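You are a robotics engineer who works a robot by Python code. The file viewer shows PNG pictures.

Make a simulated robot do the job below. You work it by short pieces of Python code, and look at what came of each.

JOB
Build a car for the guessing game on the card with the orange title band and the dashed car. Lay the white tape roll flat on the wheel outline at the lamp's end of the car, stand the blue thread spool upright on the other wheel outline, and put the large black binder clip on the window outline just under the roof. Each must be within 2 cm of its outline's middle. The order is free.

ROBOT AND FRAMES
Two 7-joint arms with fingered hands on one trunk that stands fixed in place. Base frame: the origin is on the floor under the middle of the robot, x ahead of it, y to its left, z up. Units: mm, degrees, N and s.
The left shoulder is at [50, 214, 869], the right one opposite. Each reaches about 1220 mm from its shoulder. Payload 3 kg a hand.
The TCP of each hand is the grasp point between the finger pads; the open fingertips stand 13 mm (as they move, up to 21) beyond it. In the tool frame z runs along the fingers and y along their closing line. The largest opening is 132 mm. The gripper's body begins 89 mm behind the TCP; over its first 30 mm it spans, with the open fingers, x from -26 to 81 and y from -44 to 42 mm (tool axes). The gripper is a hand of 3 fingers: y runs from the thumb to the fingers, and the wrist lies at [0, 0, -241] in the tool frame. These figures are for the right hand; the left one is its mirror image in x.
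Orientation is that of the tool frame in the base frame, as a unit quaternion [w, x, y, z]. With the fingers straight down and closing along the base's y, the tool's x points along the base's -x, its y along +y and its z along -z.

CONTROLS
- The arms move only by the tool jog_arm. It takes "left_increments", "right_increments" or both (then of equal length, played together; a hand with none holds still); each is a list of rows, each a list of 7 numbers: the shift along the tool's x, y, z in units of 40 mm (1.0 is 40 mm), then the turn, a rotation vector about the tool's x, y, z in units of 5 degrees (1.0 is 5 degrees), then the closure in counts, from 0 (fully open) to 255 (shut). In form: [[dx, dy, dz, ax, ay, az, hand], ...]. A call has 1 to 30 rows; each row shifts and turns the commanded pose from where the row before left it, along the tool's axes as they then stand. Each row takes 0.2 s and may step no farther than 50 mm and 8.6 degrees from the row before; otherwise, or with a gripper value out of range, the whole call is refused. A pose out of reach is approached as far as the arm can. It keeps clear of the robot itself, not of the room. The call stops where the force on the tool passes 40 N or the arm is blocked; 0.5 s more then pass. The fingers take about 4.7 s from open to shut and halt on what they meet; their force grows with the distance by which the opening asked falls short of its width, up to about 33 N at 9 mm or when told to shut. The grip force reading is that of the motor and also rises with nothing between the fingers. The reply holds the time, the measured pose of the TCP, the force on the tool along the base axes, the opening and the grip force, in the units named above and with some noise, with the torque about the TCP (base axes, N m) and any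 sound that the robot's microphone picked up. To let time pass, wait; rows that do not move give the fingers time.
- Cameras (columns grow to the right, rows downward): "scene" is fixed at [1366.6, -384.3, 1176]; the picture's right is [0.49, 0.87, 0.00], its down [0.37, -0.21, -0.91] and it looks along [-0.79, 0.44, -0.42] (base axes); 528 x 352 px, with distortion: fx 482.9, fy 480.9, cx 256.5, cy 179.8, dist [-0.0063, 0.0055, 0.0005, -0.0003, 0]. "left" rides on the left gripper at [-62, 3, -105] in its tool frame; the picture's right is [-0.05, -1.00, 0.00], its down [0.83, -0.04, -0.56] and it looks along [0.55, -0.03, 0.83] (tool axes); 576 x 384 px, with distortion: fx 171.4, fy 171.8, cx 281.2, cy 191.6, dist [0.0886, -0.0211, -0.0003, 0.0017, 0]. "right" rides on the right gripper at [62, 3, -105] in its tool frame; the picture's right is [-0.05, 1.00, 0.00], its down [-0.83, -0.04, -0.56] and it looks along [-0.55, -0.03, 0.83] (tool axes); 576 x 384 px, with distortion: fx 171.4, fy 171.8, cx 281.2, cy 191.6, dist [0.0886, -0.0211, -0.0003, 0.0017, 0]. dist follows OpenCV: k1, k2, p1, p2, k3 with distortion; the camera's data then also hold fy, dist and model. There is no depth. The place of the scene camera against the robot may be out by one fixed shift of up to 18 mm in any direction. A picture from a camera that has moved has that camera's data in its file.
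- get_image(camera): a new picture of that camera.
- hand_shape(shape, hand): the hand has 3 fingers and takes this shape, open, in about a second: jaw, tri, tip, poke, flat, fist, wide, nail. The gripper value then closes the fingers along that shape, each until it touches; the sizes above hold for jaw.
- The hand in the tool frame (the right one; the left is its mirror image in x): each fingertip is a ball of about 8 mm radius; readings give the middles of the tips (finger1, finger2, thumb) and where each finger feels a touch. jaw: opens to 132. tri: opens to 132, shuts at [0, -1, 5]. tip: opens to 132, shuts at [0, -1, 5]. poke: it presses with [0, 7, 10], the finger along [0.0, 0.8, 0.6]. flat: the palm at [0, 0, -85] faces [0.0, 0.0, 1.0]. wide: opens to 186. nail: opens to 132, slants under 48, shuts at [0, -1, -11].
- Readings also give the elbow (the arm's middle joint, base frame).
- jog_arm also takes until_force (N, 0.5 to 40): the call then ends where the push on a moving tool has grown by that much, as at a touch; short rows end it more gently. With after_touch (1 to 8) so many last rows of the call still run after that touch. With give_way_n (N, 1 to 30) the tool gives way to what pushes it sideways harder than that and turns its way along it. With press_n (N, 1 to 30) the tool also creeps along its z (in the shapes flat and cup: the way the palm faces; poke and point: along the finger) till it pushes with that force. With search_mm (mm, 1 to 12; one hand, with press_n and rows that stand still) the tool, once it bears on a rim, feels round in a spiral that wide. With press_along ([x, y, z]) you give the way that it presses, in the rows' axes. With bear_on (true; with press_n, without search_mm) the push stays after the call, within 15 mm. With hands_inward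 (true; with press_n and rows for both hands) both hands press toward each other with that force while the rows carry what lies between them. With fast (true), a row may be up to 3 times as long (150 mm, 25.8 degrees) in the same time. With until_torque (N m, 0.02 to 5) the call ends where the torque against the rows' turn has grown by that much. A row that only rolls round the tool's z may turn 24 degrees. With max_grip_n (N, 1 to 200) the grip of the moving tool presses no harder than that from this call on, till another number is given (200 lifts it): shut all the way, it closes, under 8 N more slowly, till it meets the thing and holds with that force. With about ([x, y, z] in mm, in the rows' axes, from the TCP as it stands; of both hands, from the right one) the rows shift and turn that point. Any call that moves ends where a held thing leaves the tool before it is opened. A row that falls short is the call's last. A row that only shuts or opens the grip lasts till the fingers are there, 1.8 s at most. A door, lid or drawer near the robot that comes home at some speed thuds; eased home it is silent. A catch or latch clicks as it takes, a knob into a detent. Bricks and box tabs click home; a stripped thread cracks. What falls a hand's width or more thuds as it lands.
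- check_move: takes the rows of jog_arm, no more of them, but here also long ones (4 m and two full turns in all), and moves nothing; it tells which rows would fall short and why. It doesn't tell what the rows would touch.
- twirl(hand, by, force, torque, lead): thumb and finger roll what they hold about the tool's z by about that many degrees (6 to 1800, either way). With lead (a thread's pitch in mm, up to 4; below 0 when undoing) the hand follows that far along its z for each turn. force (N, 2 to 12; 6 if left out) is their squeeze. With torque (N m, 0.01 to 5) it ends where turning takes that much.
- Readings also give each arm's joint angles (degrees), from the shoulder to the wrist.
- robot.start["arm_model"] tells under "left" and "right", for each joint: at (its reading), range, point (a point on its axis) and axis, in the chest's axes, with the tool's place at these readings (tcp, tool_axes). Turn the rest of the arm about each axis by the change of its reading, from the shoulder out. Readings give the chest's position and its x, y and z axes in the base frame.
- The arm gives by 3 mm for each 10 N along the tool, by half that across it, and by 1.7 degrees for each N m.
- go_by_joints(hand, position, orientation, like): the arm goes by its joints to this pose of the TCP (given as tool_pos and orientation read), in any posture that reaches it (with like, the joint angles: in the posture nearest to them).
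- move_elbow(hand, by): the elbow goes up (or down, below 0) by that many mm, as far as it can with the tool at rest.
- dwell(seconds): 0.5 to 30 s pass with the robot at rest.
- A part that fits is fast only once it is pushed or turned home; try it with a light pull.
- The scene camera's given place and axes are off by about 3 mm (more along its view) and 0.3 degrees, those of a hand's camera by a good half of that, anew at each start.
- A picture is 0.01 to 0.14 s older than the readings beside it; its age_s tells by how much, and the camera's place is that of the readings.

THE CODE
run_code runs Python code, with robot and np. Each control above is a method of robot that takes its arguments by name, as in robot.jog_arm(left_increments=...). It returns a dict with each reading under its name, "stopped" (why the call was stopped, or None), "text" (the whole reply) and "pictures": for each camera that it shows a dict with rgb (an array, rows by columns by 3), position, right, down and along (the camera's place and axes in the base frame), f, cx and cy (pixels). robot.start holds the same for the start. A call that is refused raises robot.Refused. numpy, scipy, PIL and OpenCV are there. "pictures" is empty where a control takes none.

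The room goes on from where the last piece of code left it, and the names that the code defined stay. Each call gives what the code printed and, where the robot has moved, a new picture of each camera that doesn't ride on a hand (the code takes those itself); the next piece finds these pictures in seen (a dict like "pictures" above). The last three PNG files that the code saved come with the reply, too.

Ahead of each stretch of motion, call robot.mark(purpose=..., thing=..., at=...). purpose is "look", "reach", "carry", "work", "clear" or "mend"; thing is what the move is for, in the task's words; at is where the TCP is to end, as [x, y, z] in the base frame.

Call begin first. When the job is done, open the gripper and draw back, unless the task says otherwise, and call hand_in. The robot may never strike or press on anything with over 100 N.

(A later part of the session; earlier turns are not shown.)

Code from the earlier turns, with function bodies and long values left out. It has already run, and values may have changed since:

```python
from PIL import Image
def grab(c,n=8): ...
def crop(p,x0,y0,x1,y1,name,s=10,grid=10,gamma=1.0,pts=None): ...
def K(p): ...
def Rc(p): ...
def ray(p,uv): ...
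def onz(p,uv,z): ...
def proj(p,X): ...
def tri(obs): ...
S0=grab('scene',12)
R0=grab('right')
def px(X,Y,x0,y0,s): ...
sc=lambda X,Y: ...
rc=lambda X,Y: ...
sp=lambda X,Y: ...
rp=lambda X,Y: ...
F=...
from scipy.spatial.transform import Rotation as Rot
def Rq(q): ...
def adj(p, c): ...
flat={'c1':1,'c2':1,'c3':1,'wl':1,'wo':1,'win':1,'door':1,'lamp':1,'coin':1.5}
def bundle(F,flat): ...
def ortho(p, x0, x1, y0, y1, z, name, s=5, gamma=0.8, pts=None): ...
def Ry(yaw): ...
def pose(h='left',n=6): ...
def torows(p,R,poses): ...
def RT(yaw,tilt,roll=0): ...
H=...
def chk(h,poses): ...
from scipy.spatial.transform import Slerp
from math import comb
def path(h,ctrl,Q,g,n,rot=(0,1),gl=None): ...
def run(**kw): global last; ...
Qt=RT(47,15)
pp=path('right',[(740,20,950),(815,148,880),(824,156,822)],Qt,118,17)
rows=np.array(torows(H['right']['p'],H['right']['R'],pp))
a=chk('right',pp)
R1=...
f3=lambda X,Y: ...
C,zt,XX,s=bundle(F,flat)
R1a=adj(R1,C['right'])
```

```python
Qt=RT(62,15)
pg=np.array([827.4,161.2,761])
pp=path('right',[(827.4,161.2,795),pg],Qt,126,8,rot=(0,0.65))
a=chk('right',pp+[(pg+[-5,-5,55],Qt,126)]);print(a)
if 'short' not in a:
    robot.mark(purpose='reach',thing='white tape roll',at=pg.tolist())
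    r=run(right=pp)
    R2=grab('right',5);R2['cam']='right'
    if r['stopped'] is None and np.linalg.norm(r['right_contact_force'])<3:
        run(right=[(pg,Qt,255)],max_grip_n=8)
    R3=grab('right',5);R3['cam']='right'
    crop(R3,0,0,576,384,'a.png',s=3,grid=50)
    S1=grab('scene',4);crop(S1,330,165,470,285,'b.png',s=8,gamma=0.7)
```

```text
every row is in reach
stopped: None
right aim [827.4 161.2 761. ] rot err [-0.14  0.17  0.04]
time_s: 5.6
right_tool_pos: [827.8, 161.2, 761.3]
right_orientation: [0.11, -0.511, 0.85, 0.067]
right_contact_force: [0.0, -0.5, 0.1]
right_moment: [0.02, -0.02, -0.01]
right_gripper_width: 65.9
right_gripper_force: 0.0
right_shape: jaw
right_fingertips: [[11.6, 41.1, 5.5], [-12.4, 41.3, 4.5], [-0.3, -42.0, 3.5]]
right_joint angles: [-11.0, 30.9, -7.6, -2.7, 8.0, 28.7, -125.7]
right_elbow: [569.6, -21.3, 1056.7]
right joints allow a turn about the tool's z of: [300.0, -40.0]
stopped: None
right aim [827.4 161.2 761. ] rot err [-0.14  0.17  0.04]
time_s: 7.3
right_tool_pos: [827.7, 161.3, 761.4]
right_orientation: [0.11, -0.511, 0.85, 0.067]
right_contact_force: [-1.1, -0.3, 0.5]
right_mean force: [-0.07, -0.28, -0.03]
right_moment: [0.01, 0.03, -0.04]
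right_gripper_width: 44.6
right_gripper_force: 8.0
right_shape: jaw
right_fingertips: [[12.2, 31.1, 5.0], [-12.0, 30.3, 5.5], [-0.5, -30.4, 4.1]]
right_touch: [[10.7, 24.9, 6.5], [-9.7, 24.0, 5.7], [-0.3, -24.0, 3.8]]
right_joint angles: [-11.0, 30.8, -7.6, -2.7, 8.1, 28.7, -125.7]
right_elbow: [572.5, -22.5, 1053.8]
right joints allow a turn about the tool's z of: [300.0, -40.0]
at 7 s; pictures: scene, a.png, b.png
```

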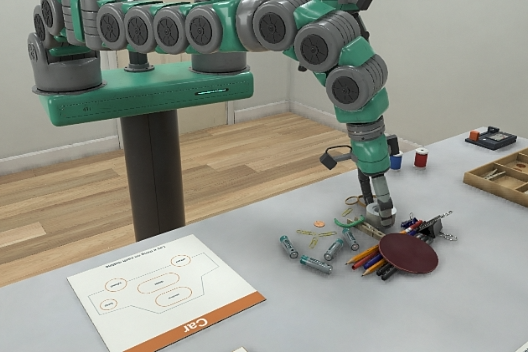

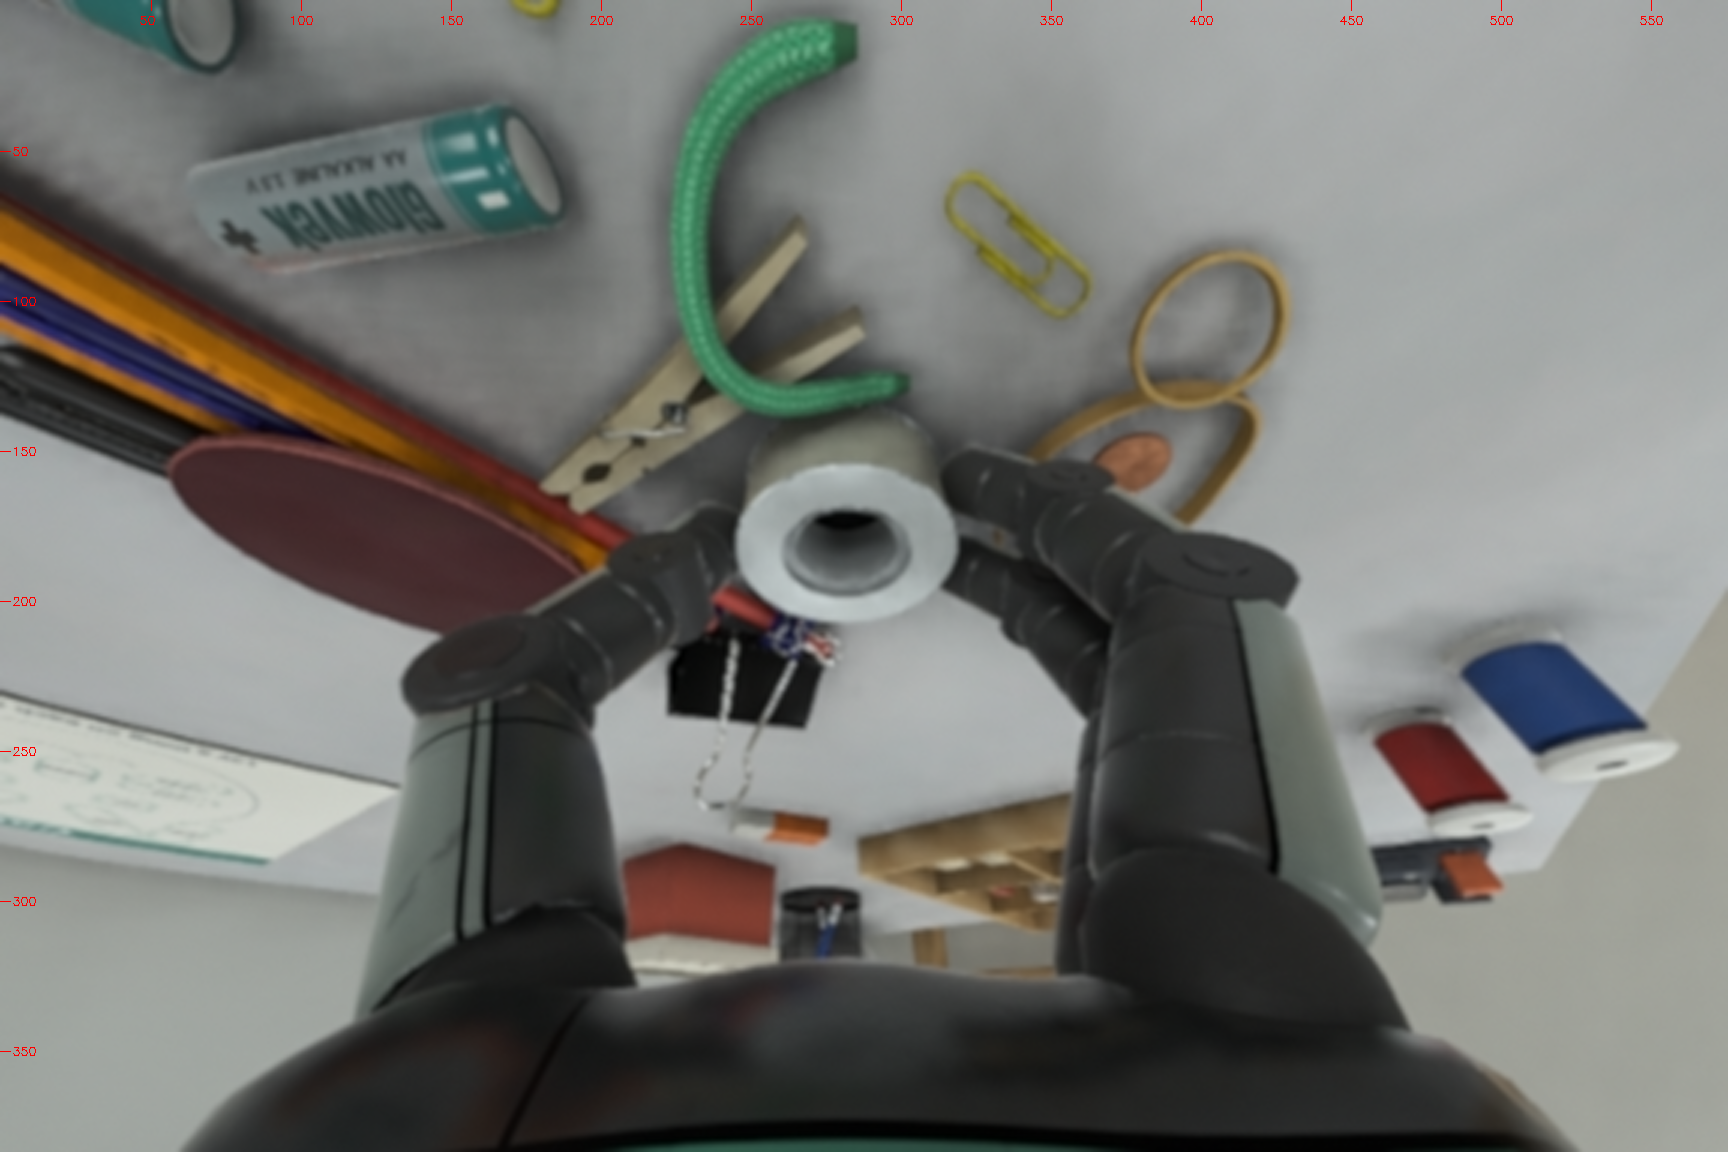

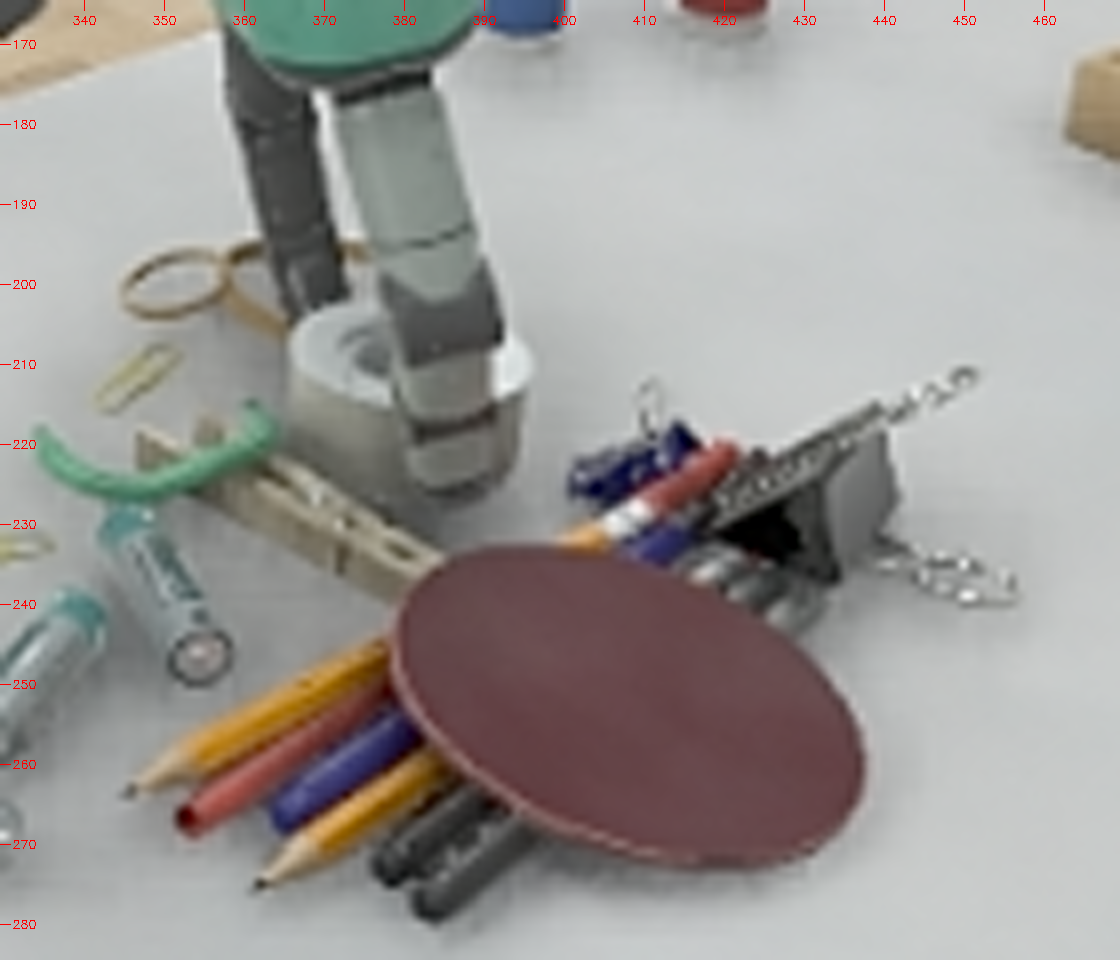

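```python
Qp=RT(30,15)
ph=np.array([783.2,-295.4,785])
pp=path('right',[(827,161,860),(822,150,880),(786,-290,880),(783.2,-295.4,840),ph],Qp,255,21,rot=(0.08,0.92))
print(np.array([q[0] for q in pp]).round())
a=chk('right',pp+[(ph-[0,0,24],Qp,255)]);print(a)
if 'short' not in a:
    robot.mark(purpose='carry',thing='white tape roll',at=[783.2,-295.4,762])
    r=run(right=pp)
    R4=grab('right',6);R4['cam']='right'
    crop(R4,0,0,576,384,'a.png',s=3,grid=50)
    ortho(adj(R4,C['right']),690,950,-370,-100,zt+1,'b.png',s=4,pts=[(*XX[k][:2],rr) for k,rr in [('wl',15.5),('wo',15.5),('win',15),('lamp',11),('door',15)]])
```

```text
[[ 827.  161.  764.]
 [ 827.  161.  773.]
 [ 827.  160.  788.]
 [ 826.  155.  808.]
 [ 824.  139.  828.]
 [ 822.  113.  843.]
 [ 818.   80.  852.]
 [ 815.   44.  858.]
 [ 811.    5.  862.]
 [ 807.  -36.  864.]
 [ 804.  -77.  864.]
 [ 800. -117.  862.]
 [ 796. -156.  859.]
 [ 793. -193.  854.]
 [ 790. -226.  848.]
 [ 787. -255.  839.]
 [ 785. -277.  827.]
 [ 784. -291.  812.]
 [ 783. -295.  797.]
 [ 783. -295.  788.]
 [ 783. -295.  785.]]
every row is in reach
stopped: stopped in row 15 (right hand): the held thing left the tool; the commanded pose is now the measured one
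right aim [ 794.8 -192.8  854.1] rot err [  0.23  -0.15 -25.42]
time_s: 10.5
right_tool_pos: [794.8, -192.8, 854.1]
right_orientation: [0.126, -0.311, 0.941, 0.042]
right_contact_force: [0.2, 0.1, 0.6]
right_moment: [0.02, 0.02, -0.01]
right_gripper_width: 25.7
right_gripper_force: 0.0
right_shape: jaw
right_fingertips: [[11.8, 21.7, 5.8], [-11.3, 21.9, 5.1], [0.5, -20.3, 4.3]]
right_joint angles: [5.1, 17.5, -2.0, 15.0, 14.3, 18.8, -135.1]
right_elbow: [517.0, -234.8, 1255.8]
right joints allow a turn about the tool's z of: [300.0, -30.0]
stopped in row 15 (right hand): the held thing left the tool; the commanded pose is now the measured one
at 11 s; pictures: scene, a.png, b.png
```

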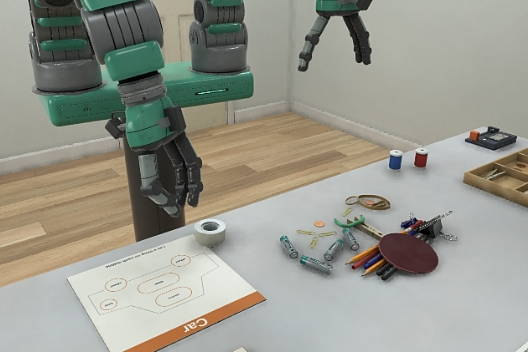

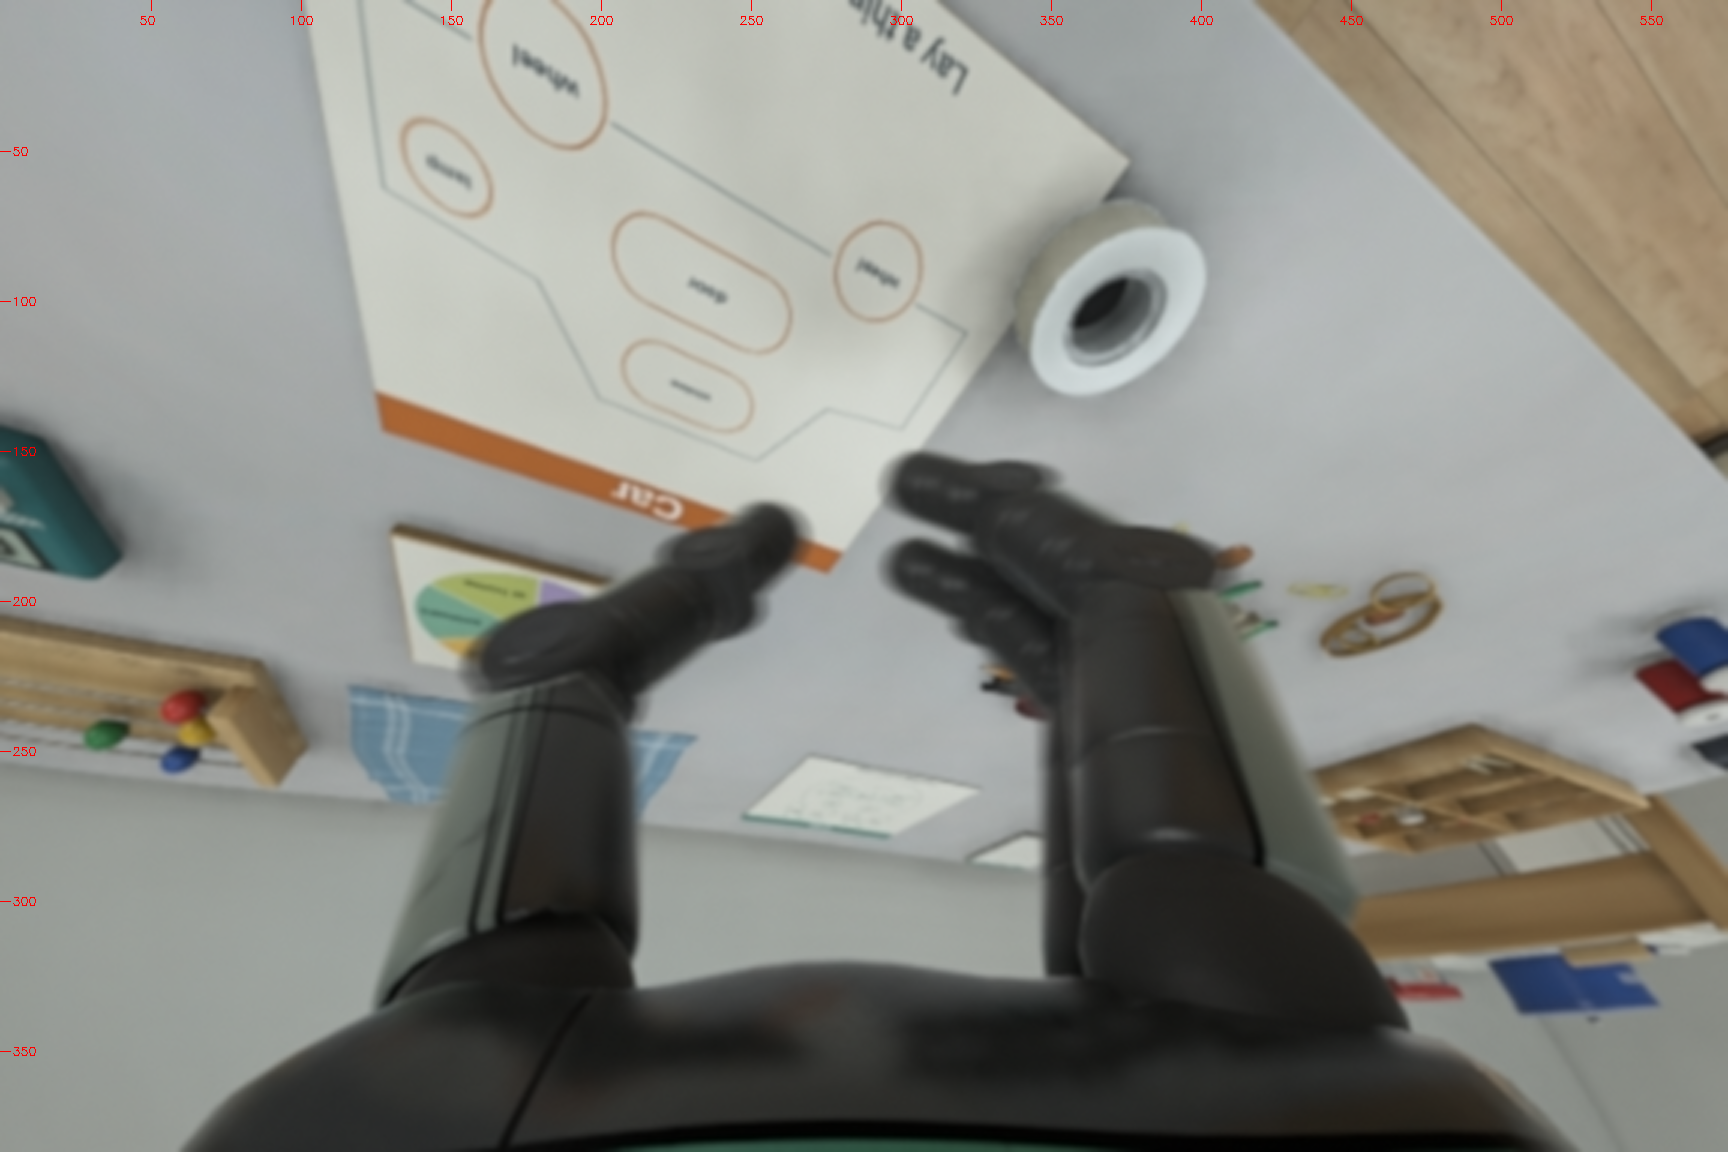

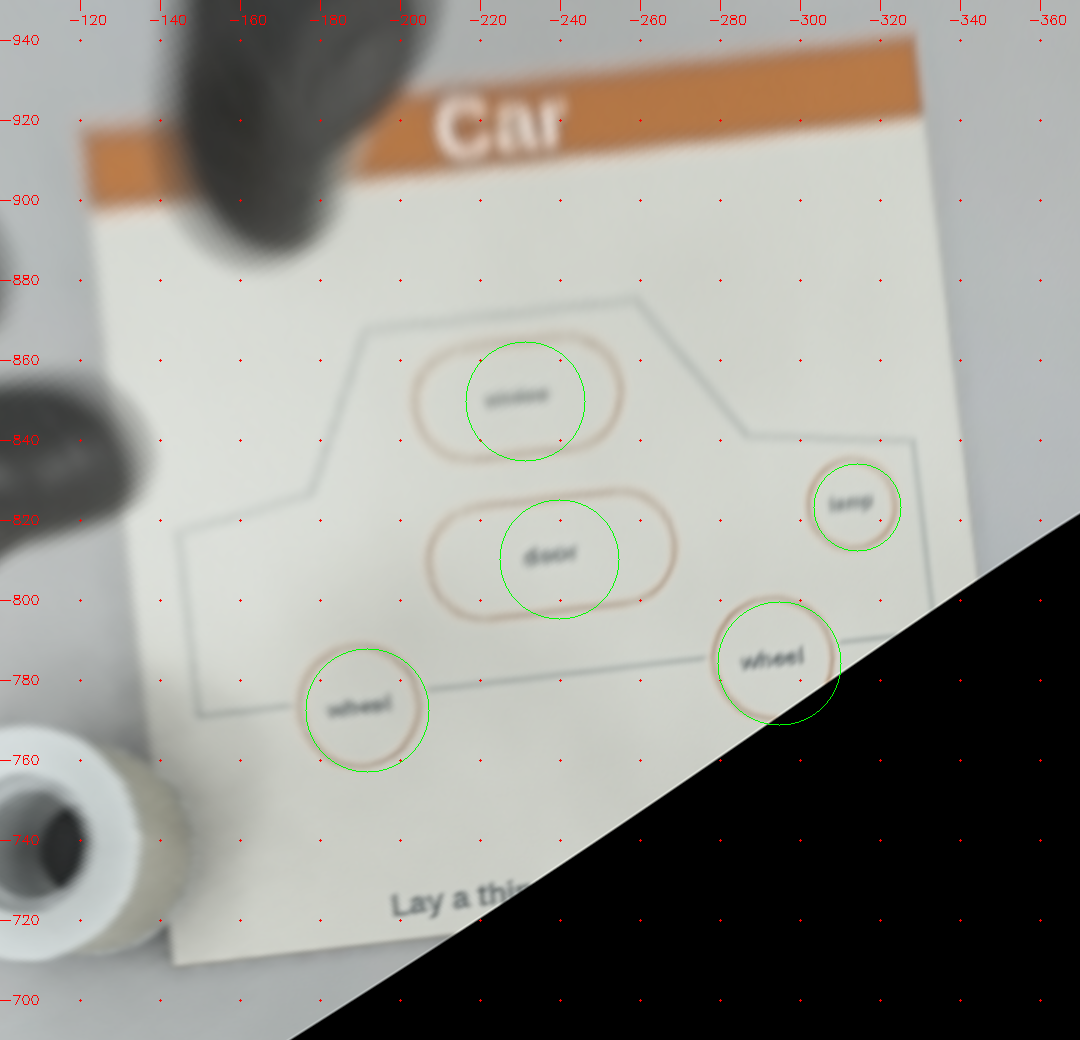

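```python
print(last['text'])
R5=grab('right',8);R5['cam']='right';S2=grab('scene',10);S2['cam']='scene'
def side(ps,box,name,s,gamma=0.8):
    ims=[]
    for p in ps:
        crop(p,*box,'tmp.jpg',s=s,gamma=gamma);ims.append(np.array(Image.open('tmp.jpg')))
    Image.fromarray(np.hstack(ims)).save(name)
side([R2,R3],(225,125,345,220),'a.png',7)
crop(R5,0,0,576,384,'b.png',s=3,grid=50)
d=np.abs(S2['rgb']-S0['rgb']).max(2)
q=dict(S2);q['rgb']=np.vstack([S2['rgb'][140:352],np.repeat(d[140:352,:,None]*3,3,2)])
crop(q,50,0,480,424,'c.png',s=3,grid=0)
print(R5['position'],R4['position'])
```

```text
time_s: 10.5
left_tool_pos: [589.1, 223.5, 976.7]
left_orientation: [0.001, 0.001, 1.0, 0.001]
left_contact_force: [0.3, 0.6, 0.0]
left_moment: [-0.03, -0.03, -0.03]
left_gripper_width: 132.1
left_gripper_force: 0.1
left_shape: jaw
left_fingertips: [[-12.0, 74.3, 4.9], [12.4, 74.0, 4.9], [-0.6, -74.7, 4.0]]
left_joint angles: [0.2, 8.0, 0.8, 21.8, -1.5, 22.9, 89.7]
left_elbow: [374.4, 221.3, 1391.2]
right_tool_pos: [794.8, -192.8, 854.1]
right_orientation: [0.126, -0.311, 0.941, 0.042]
right_contact_force: [0.2, 0.1, 0.6]
right_moment: [0.02, 0.02, -0.01]
right_gripper_width: 25.7
right_gripper_force: 0.0
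right_shape: jaw
right_fingertips: [[11.8, 21.7, 5.8], [-11.3, 21.9, 5.1], [0.5, -20.3, 4.3]]
right_joint angles: [5.1, 17.5, -2.0, 15.0, 14.3, 18.8, -135.1]
right_elbow: [517.0, -234.8, 1255.8]
right joints allow a turn about the tool's z of: [300.0, -30.0]
chest position: [-0.2, 0.5, 953.5]
chest axes: [[1.0, 0.0001, 0.0], [-0.0001, 1.0, 0.0], [0.0, 0.0, 1.0]]
stopped in row 15 (right hand): the held thing left the tool; the commanded pose is now the measured one
[ 722.3 -240.7  939.9] [ 722.43 -241.3   940.8 ]
at 11 s; pictures: a.png, b.png, c.png
```

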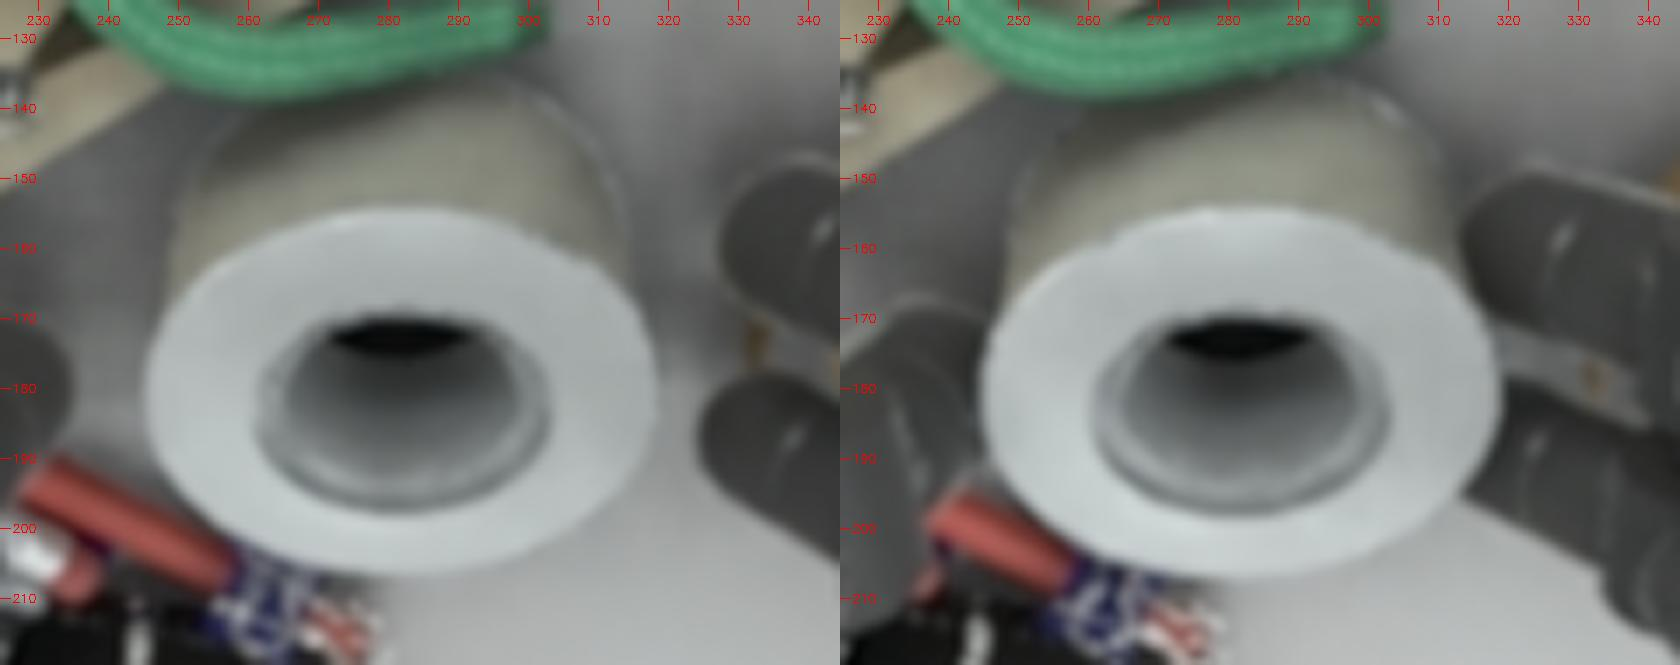

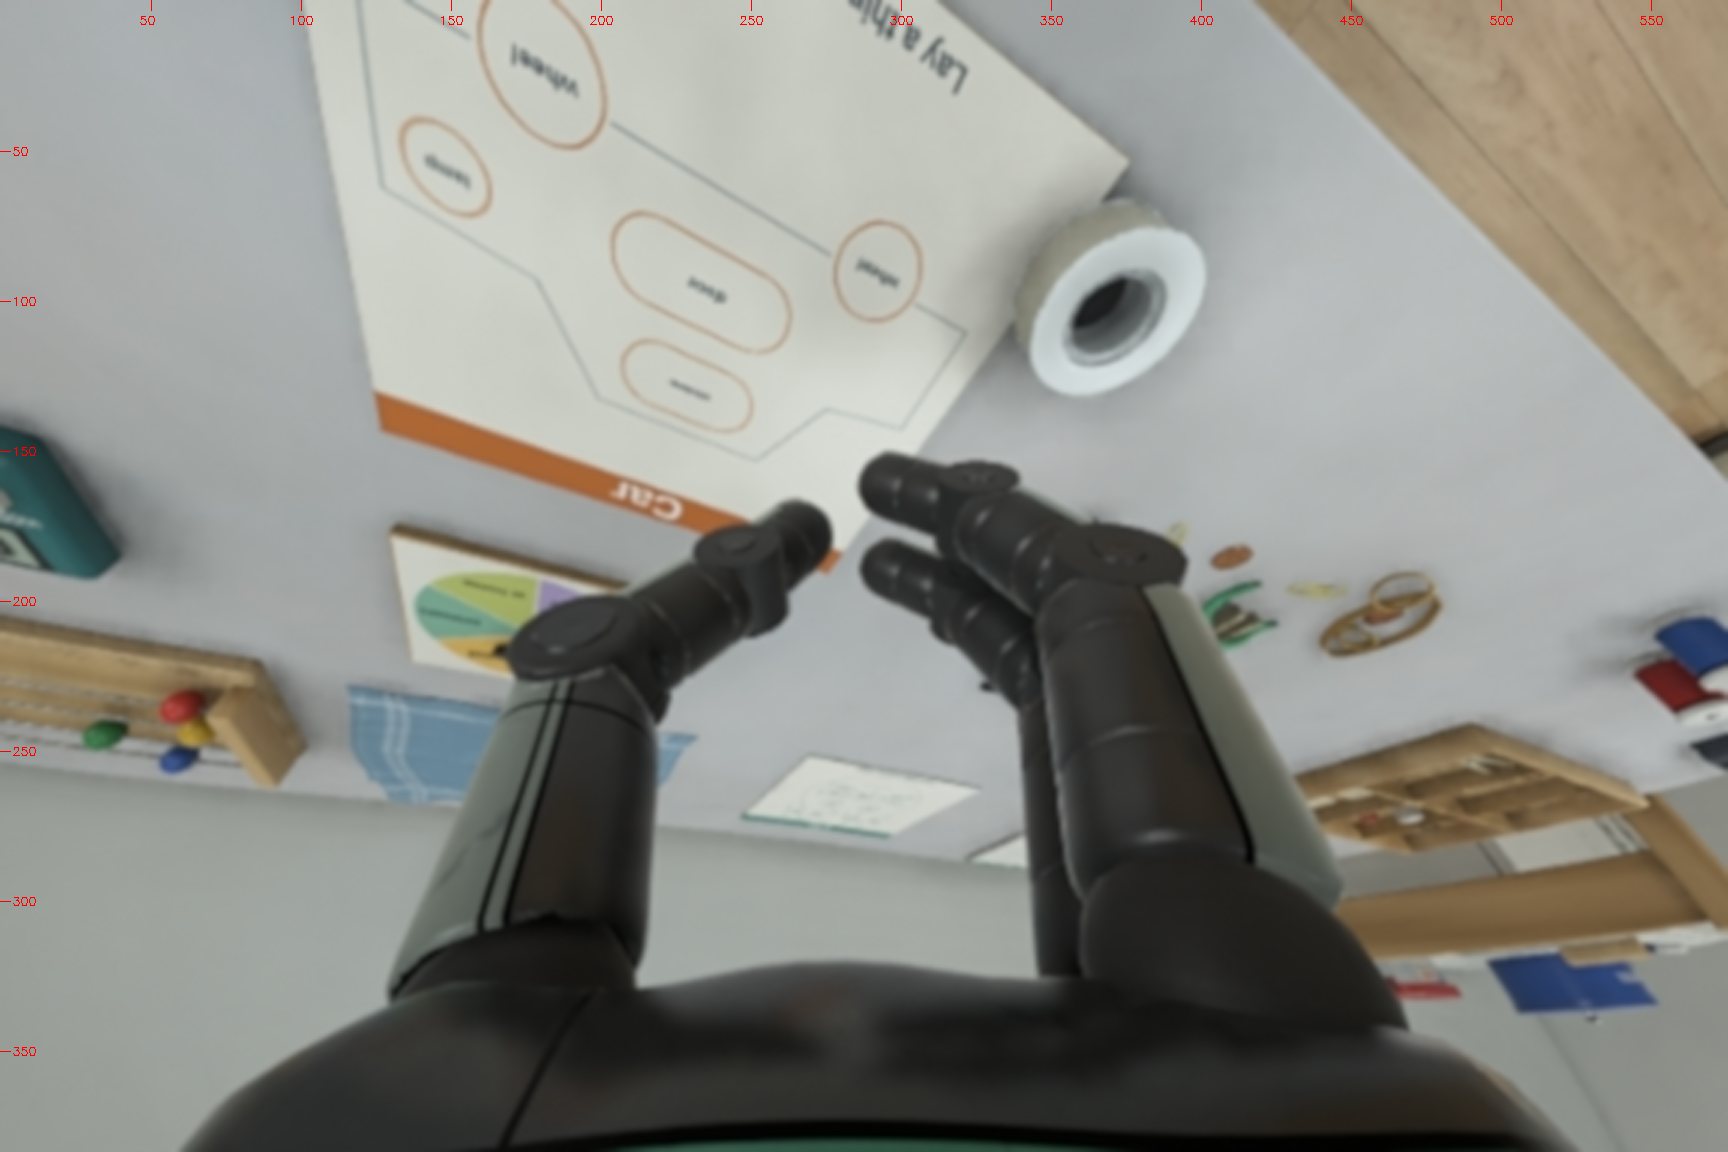

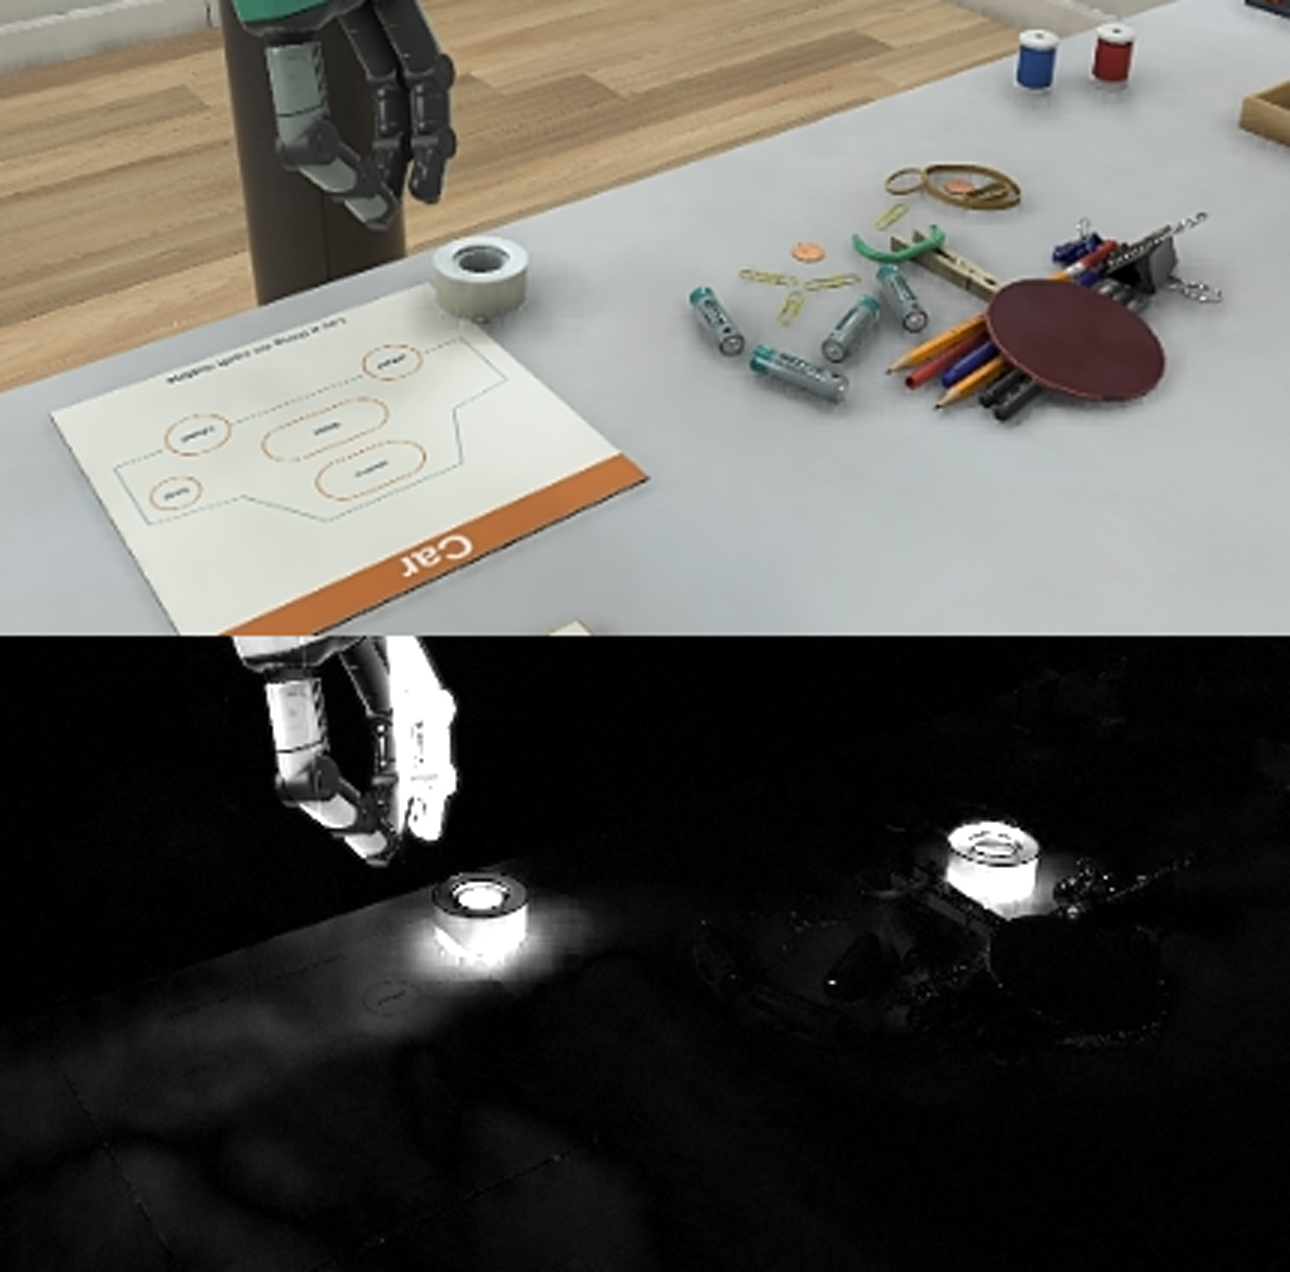

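```python
R5a=adj(R5,C['right']);S2a=adj(S2,C['scene'])
ortho(R5a,690,790,-175,-75,765.5,'a.png',s=8,pts=[(738,-123,25.5)])
ortho(S2a,690,790,-175,-75,765.5,'b.png',s=8,pts=[(738,-123,25.5)])
crop(S2,185,210,235,255,'c.png',s=18,grid=5)
```

```text
at 11 s; pictures: a.png, b.png, c.png
```

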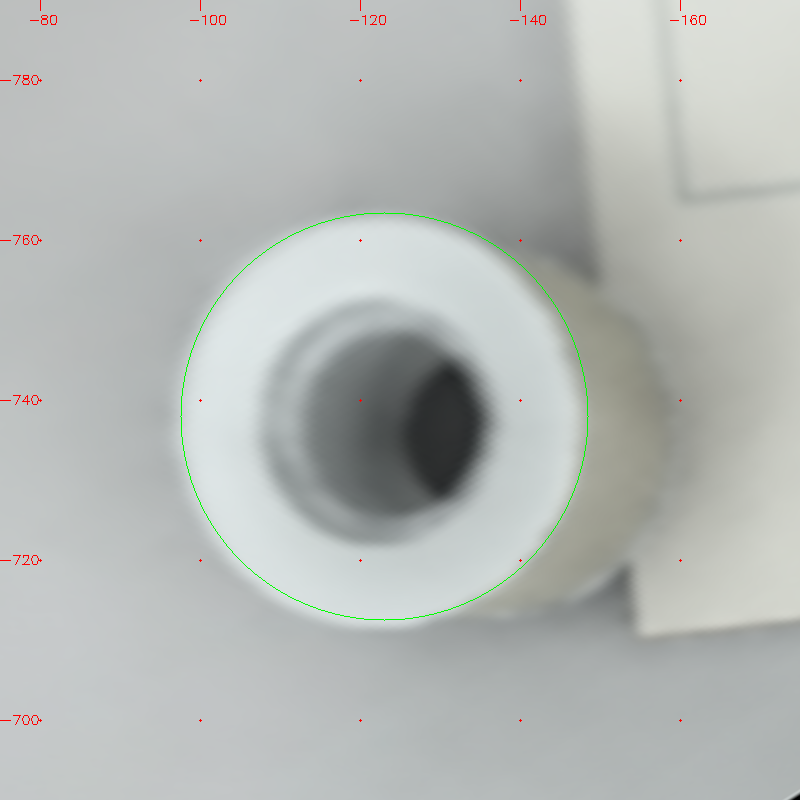

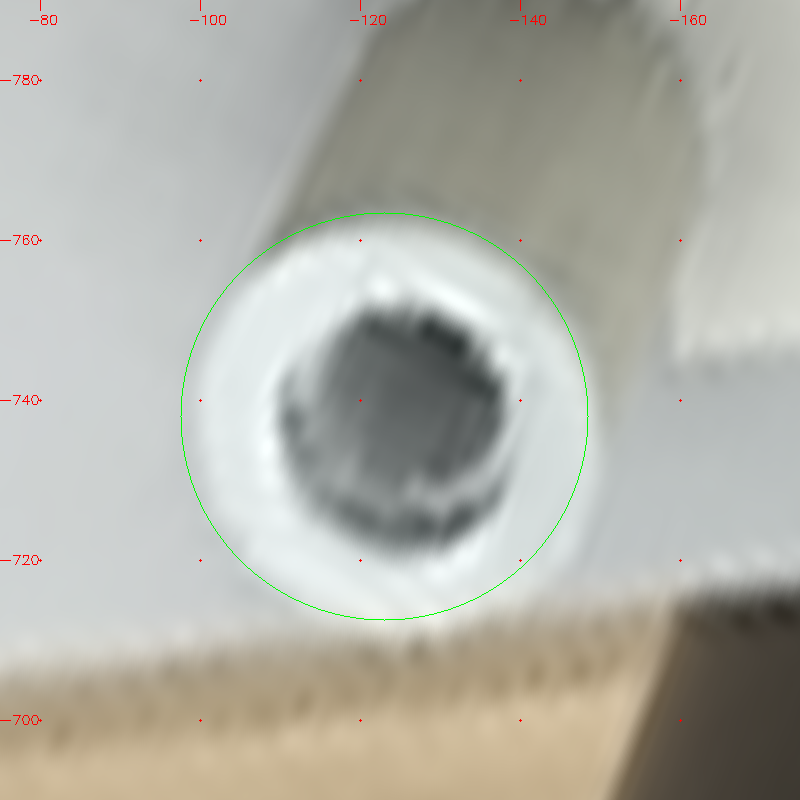

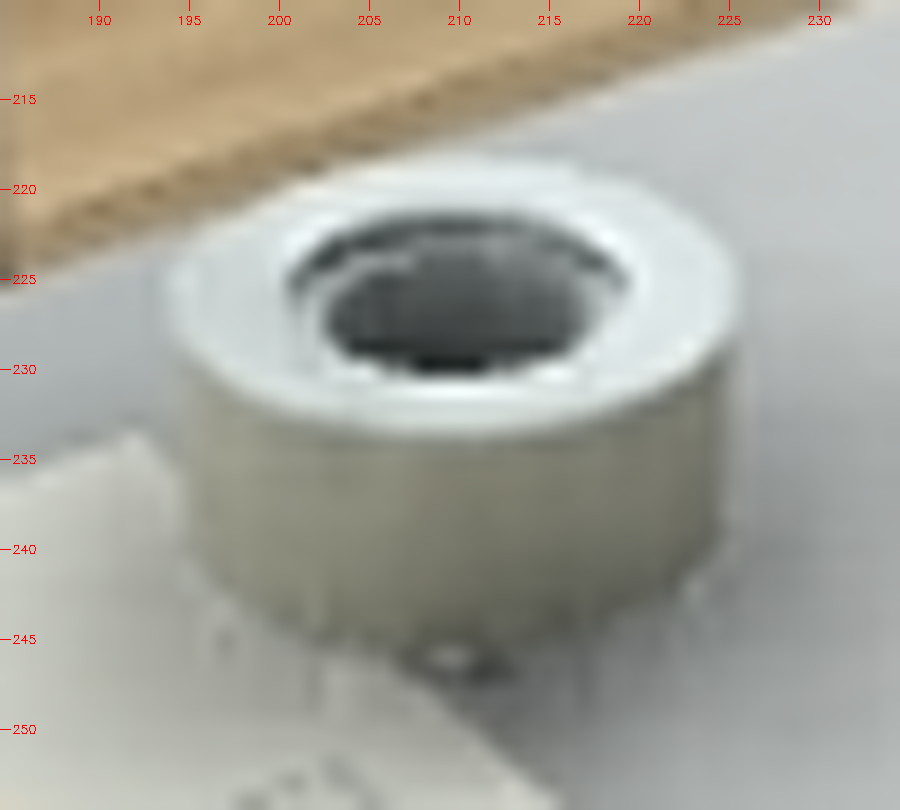

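```python
H['right'].update(p=np.array([794.8,-192.6,853.9]),R=Rq(last['right_orientation']))
Qg=RT(22,0)
pg=np.array([737.3,-123.4,758])
pp=path('right',[(745,-133,850),(737.3,-123.4,830),pg],Qg,122,18,rot=(0,0.7))
print(np.array([q[0] for q in pp]).round())
a=chk('right',pp+[([784.5,-294,765],RT(12,0),122)]);print(a)
if 'short' not in a:
    robot.mark(purpose='mend',thing='white tape roll',at=pg.tolist())
    r=run(right=pp)
    R6=grab('right',3);R6['cam']='right'
    if r['stopped'] is None and np.linalg.norm(r['right_contact_force'])<3:
        run(right=[(pg,Qg,255)],max_grip_n=8)
    R7=grab('right',3);R7['cam']='right'
    side([R6,R7],(225,125,345,220),'a.png',7)
```

```text
[[ 794. -192.  854.]
 [ 792. -189.  854.]
 [ 788. -185.  853.]
 [ 783. -179.  853.]
 [ 777. -171.  851.]
 [ 770. -163.  849.]
 [ 762. -154.  846.]
 [ 755. -145.  841.]
 [ 748. -136.  832.]
 [ 743. -130.  821.]
 [ 740. -127.  809.]
 [ 739. -125.  797.]
 [ 738. -124.  786.]
 [ 738. -124.  776.]
 [ 737. -123.  768.]
 [ 737. -123.  763.]
 [ 737. -123.  759.]
 [ 737. -123.  758.]]
every row is in reach
stopped: None
right aim [ 737.3 -123.4  758. ] rot err [0.22 0.04 0.01]
time_s: 15.3
right_tool_pos: [735.0, -124.8, 759.3]
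right_orientation: [0.0, -0.191, 0.982, 0.002]
right_contact_force: [-0.6, -0.4, 0.4]
right_moment: [-0.03, 0.01, 0.0]
right_gripper_width: 68.3
right_gripper_force: 0.0
right_shape: jaw
right_fingertips: [[11.8, 42.5, 5.9], [-12.5, 42.1, 5.6], [0.4, -44.2, 3.6]]
right_joint angles: [4.4, 20.0, -9.5, 14.4, 10.8, 20.6, -105.0]
right_elbow: [535.5, -148.4, 1194.9]
right joints allow a turn about the tool's z of: [270.0, -80.0]
stopped: None
right aim [ 737.3 -123.4  758. ] rot err [0.22 0.04 0.01]
time_s: 17.0
right_tool_pos: [735.0, -124.8, 759.2]
right_orientation: [0.0, -0.191, 0.982, 0.002]
right_contact_force: [-0.5, -0.1, -0.7]
right_mean force: [-0.01, 0.12, 0.09]
right_moment: [-0.03, -0.02, 0.0]
right_gripper_width: 44.1
right_gripper_force: 7.6
right_shape: jaw
right_fingertips: [[11.8, 30.3, 6.0], [-11.6, 29.7, 4.9], [0.3, -30.7, 4.0]]
right_touch: [[9.7, 24.8, 4.9], [-9.9, 24.9, 4.8], [0.5, -24.0, 3.8]]
right_joint angles: [4.4, 20.0, -9.5, 14.4, 10.8, 20.6, -105.0]
right_elbow: [535.5, -148.4, 1194.9]
right joints allow a turn about the tool's z of: [270.0, -80.0]
at 17 s; pictures: scene, a.png
```

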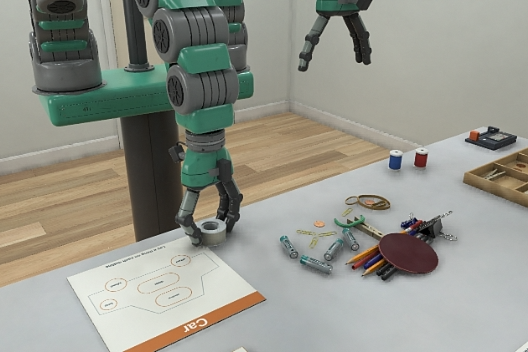

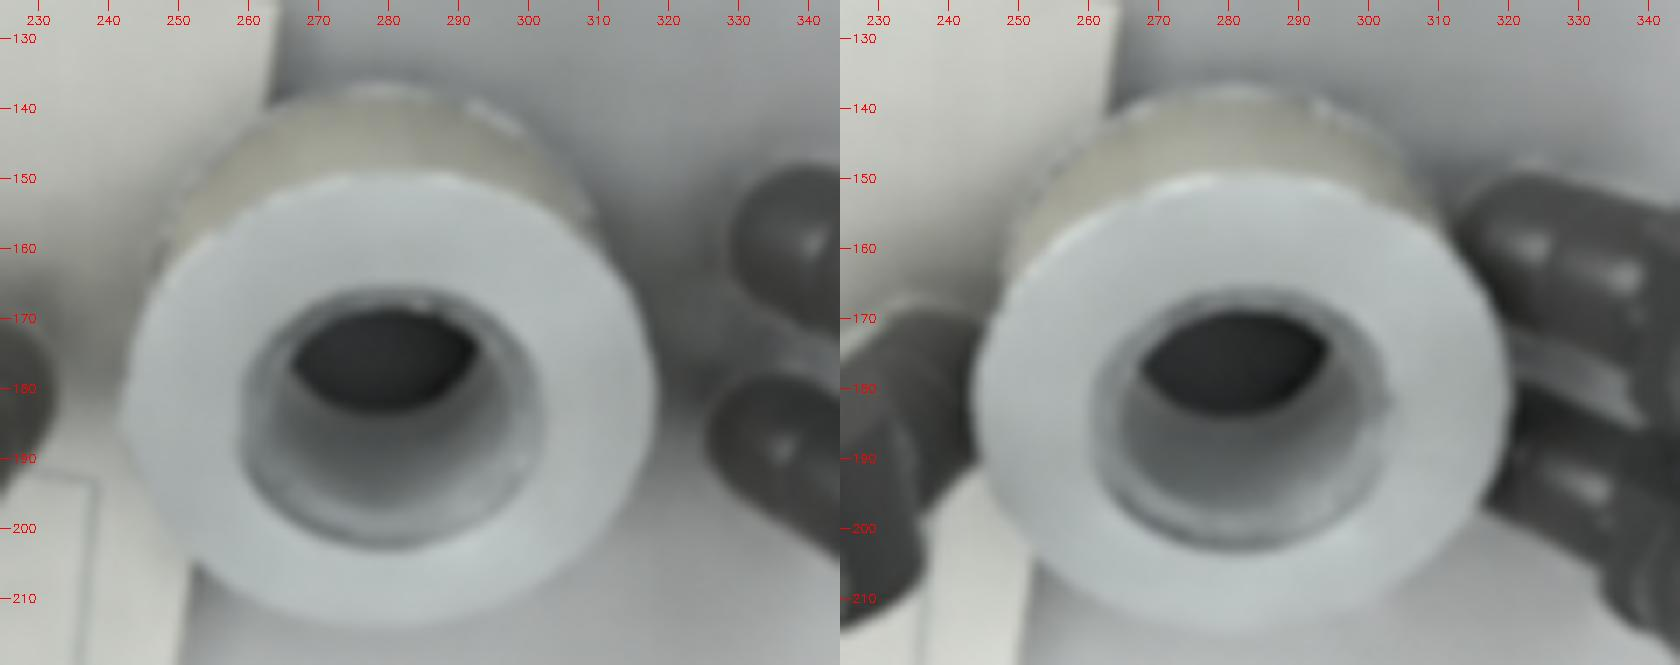

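```python
H['right'].update(p=np.array([735.0,-124.8,759.2]))
tc=onz(adj(R7,C['right']),(281.5,185),766);print(tc)
off=(tc-H['right']['p'])[:2];print(off)
tg=np.r_[np.array([784.6,-294.0])-np.clip(off,-3,3),761.5]
Qp=RT(12,0)
p0=H['right']['p']
pp=path('right',[p0+[0,0,16],tg+[0,0,16],tg],Qp,255,12,rot=(0.05,0.95))
robot.mark(purpose='carry',thing='white tape roll',at=tg.tolist())
r=run(right=pp)
R8=grab('right',3);R8['cam']='right'
side([R7,R8],(225,125,345,220),'a.png',7)
crop(R8,0,0,576,384,'b.png',s=3,grid=50)
```

```text
[ 737.1  -124.94  766.  ]
[ 2.1  -0.14]
stopped: None
right aim [ 782.5  -293.86  761.5 ] rot err [ 0.01 -0.11  0.17]
time_s: 20.0
right_tool_pos: [782.6, -292.7, 760.8]
right_orientation: [0.001, -0.106, 0.994, 0.0]
right_contact_force: [0.1, -0.1, -0.4]
right_moment: [0.01, 0.03, 0.03]
right_gripper_width: 44.7
right_gripper_force: 7.8
right_shape: jaw
right_fingertips: [[12.3, 29.9, 4.9], [-11.6, 29.7, 4.9], [0.3, -30.7, 4.0]]
right_touch: [[10.6, 23.7, 4.3], [-10.0, 24.1, 4.8], [-0.5, -24.9, 4.2]]
right_joint angles: [12.5, 22.6, -4.7, 10.2, 3.6, 23.6, -107.1]
right_elbow: [560.9, -273.5, 1169.8]
right joints allow a turn about the tool's z of: [290.0, -70.0]
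at 20 s; pictures: scene, a.png, b.png
```

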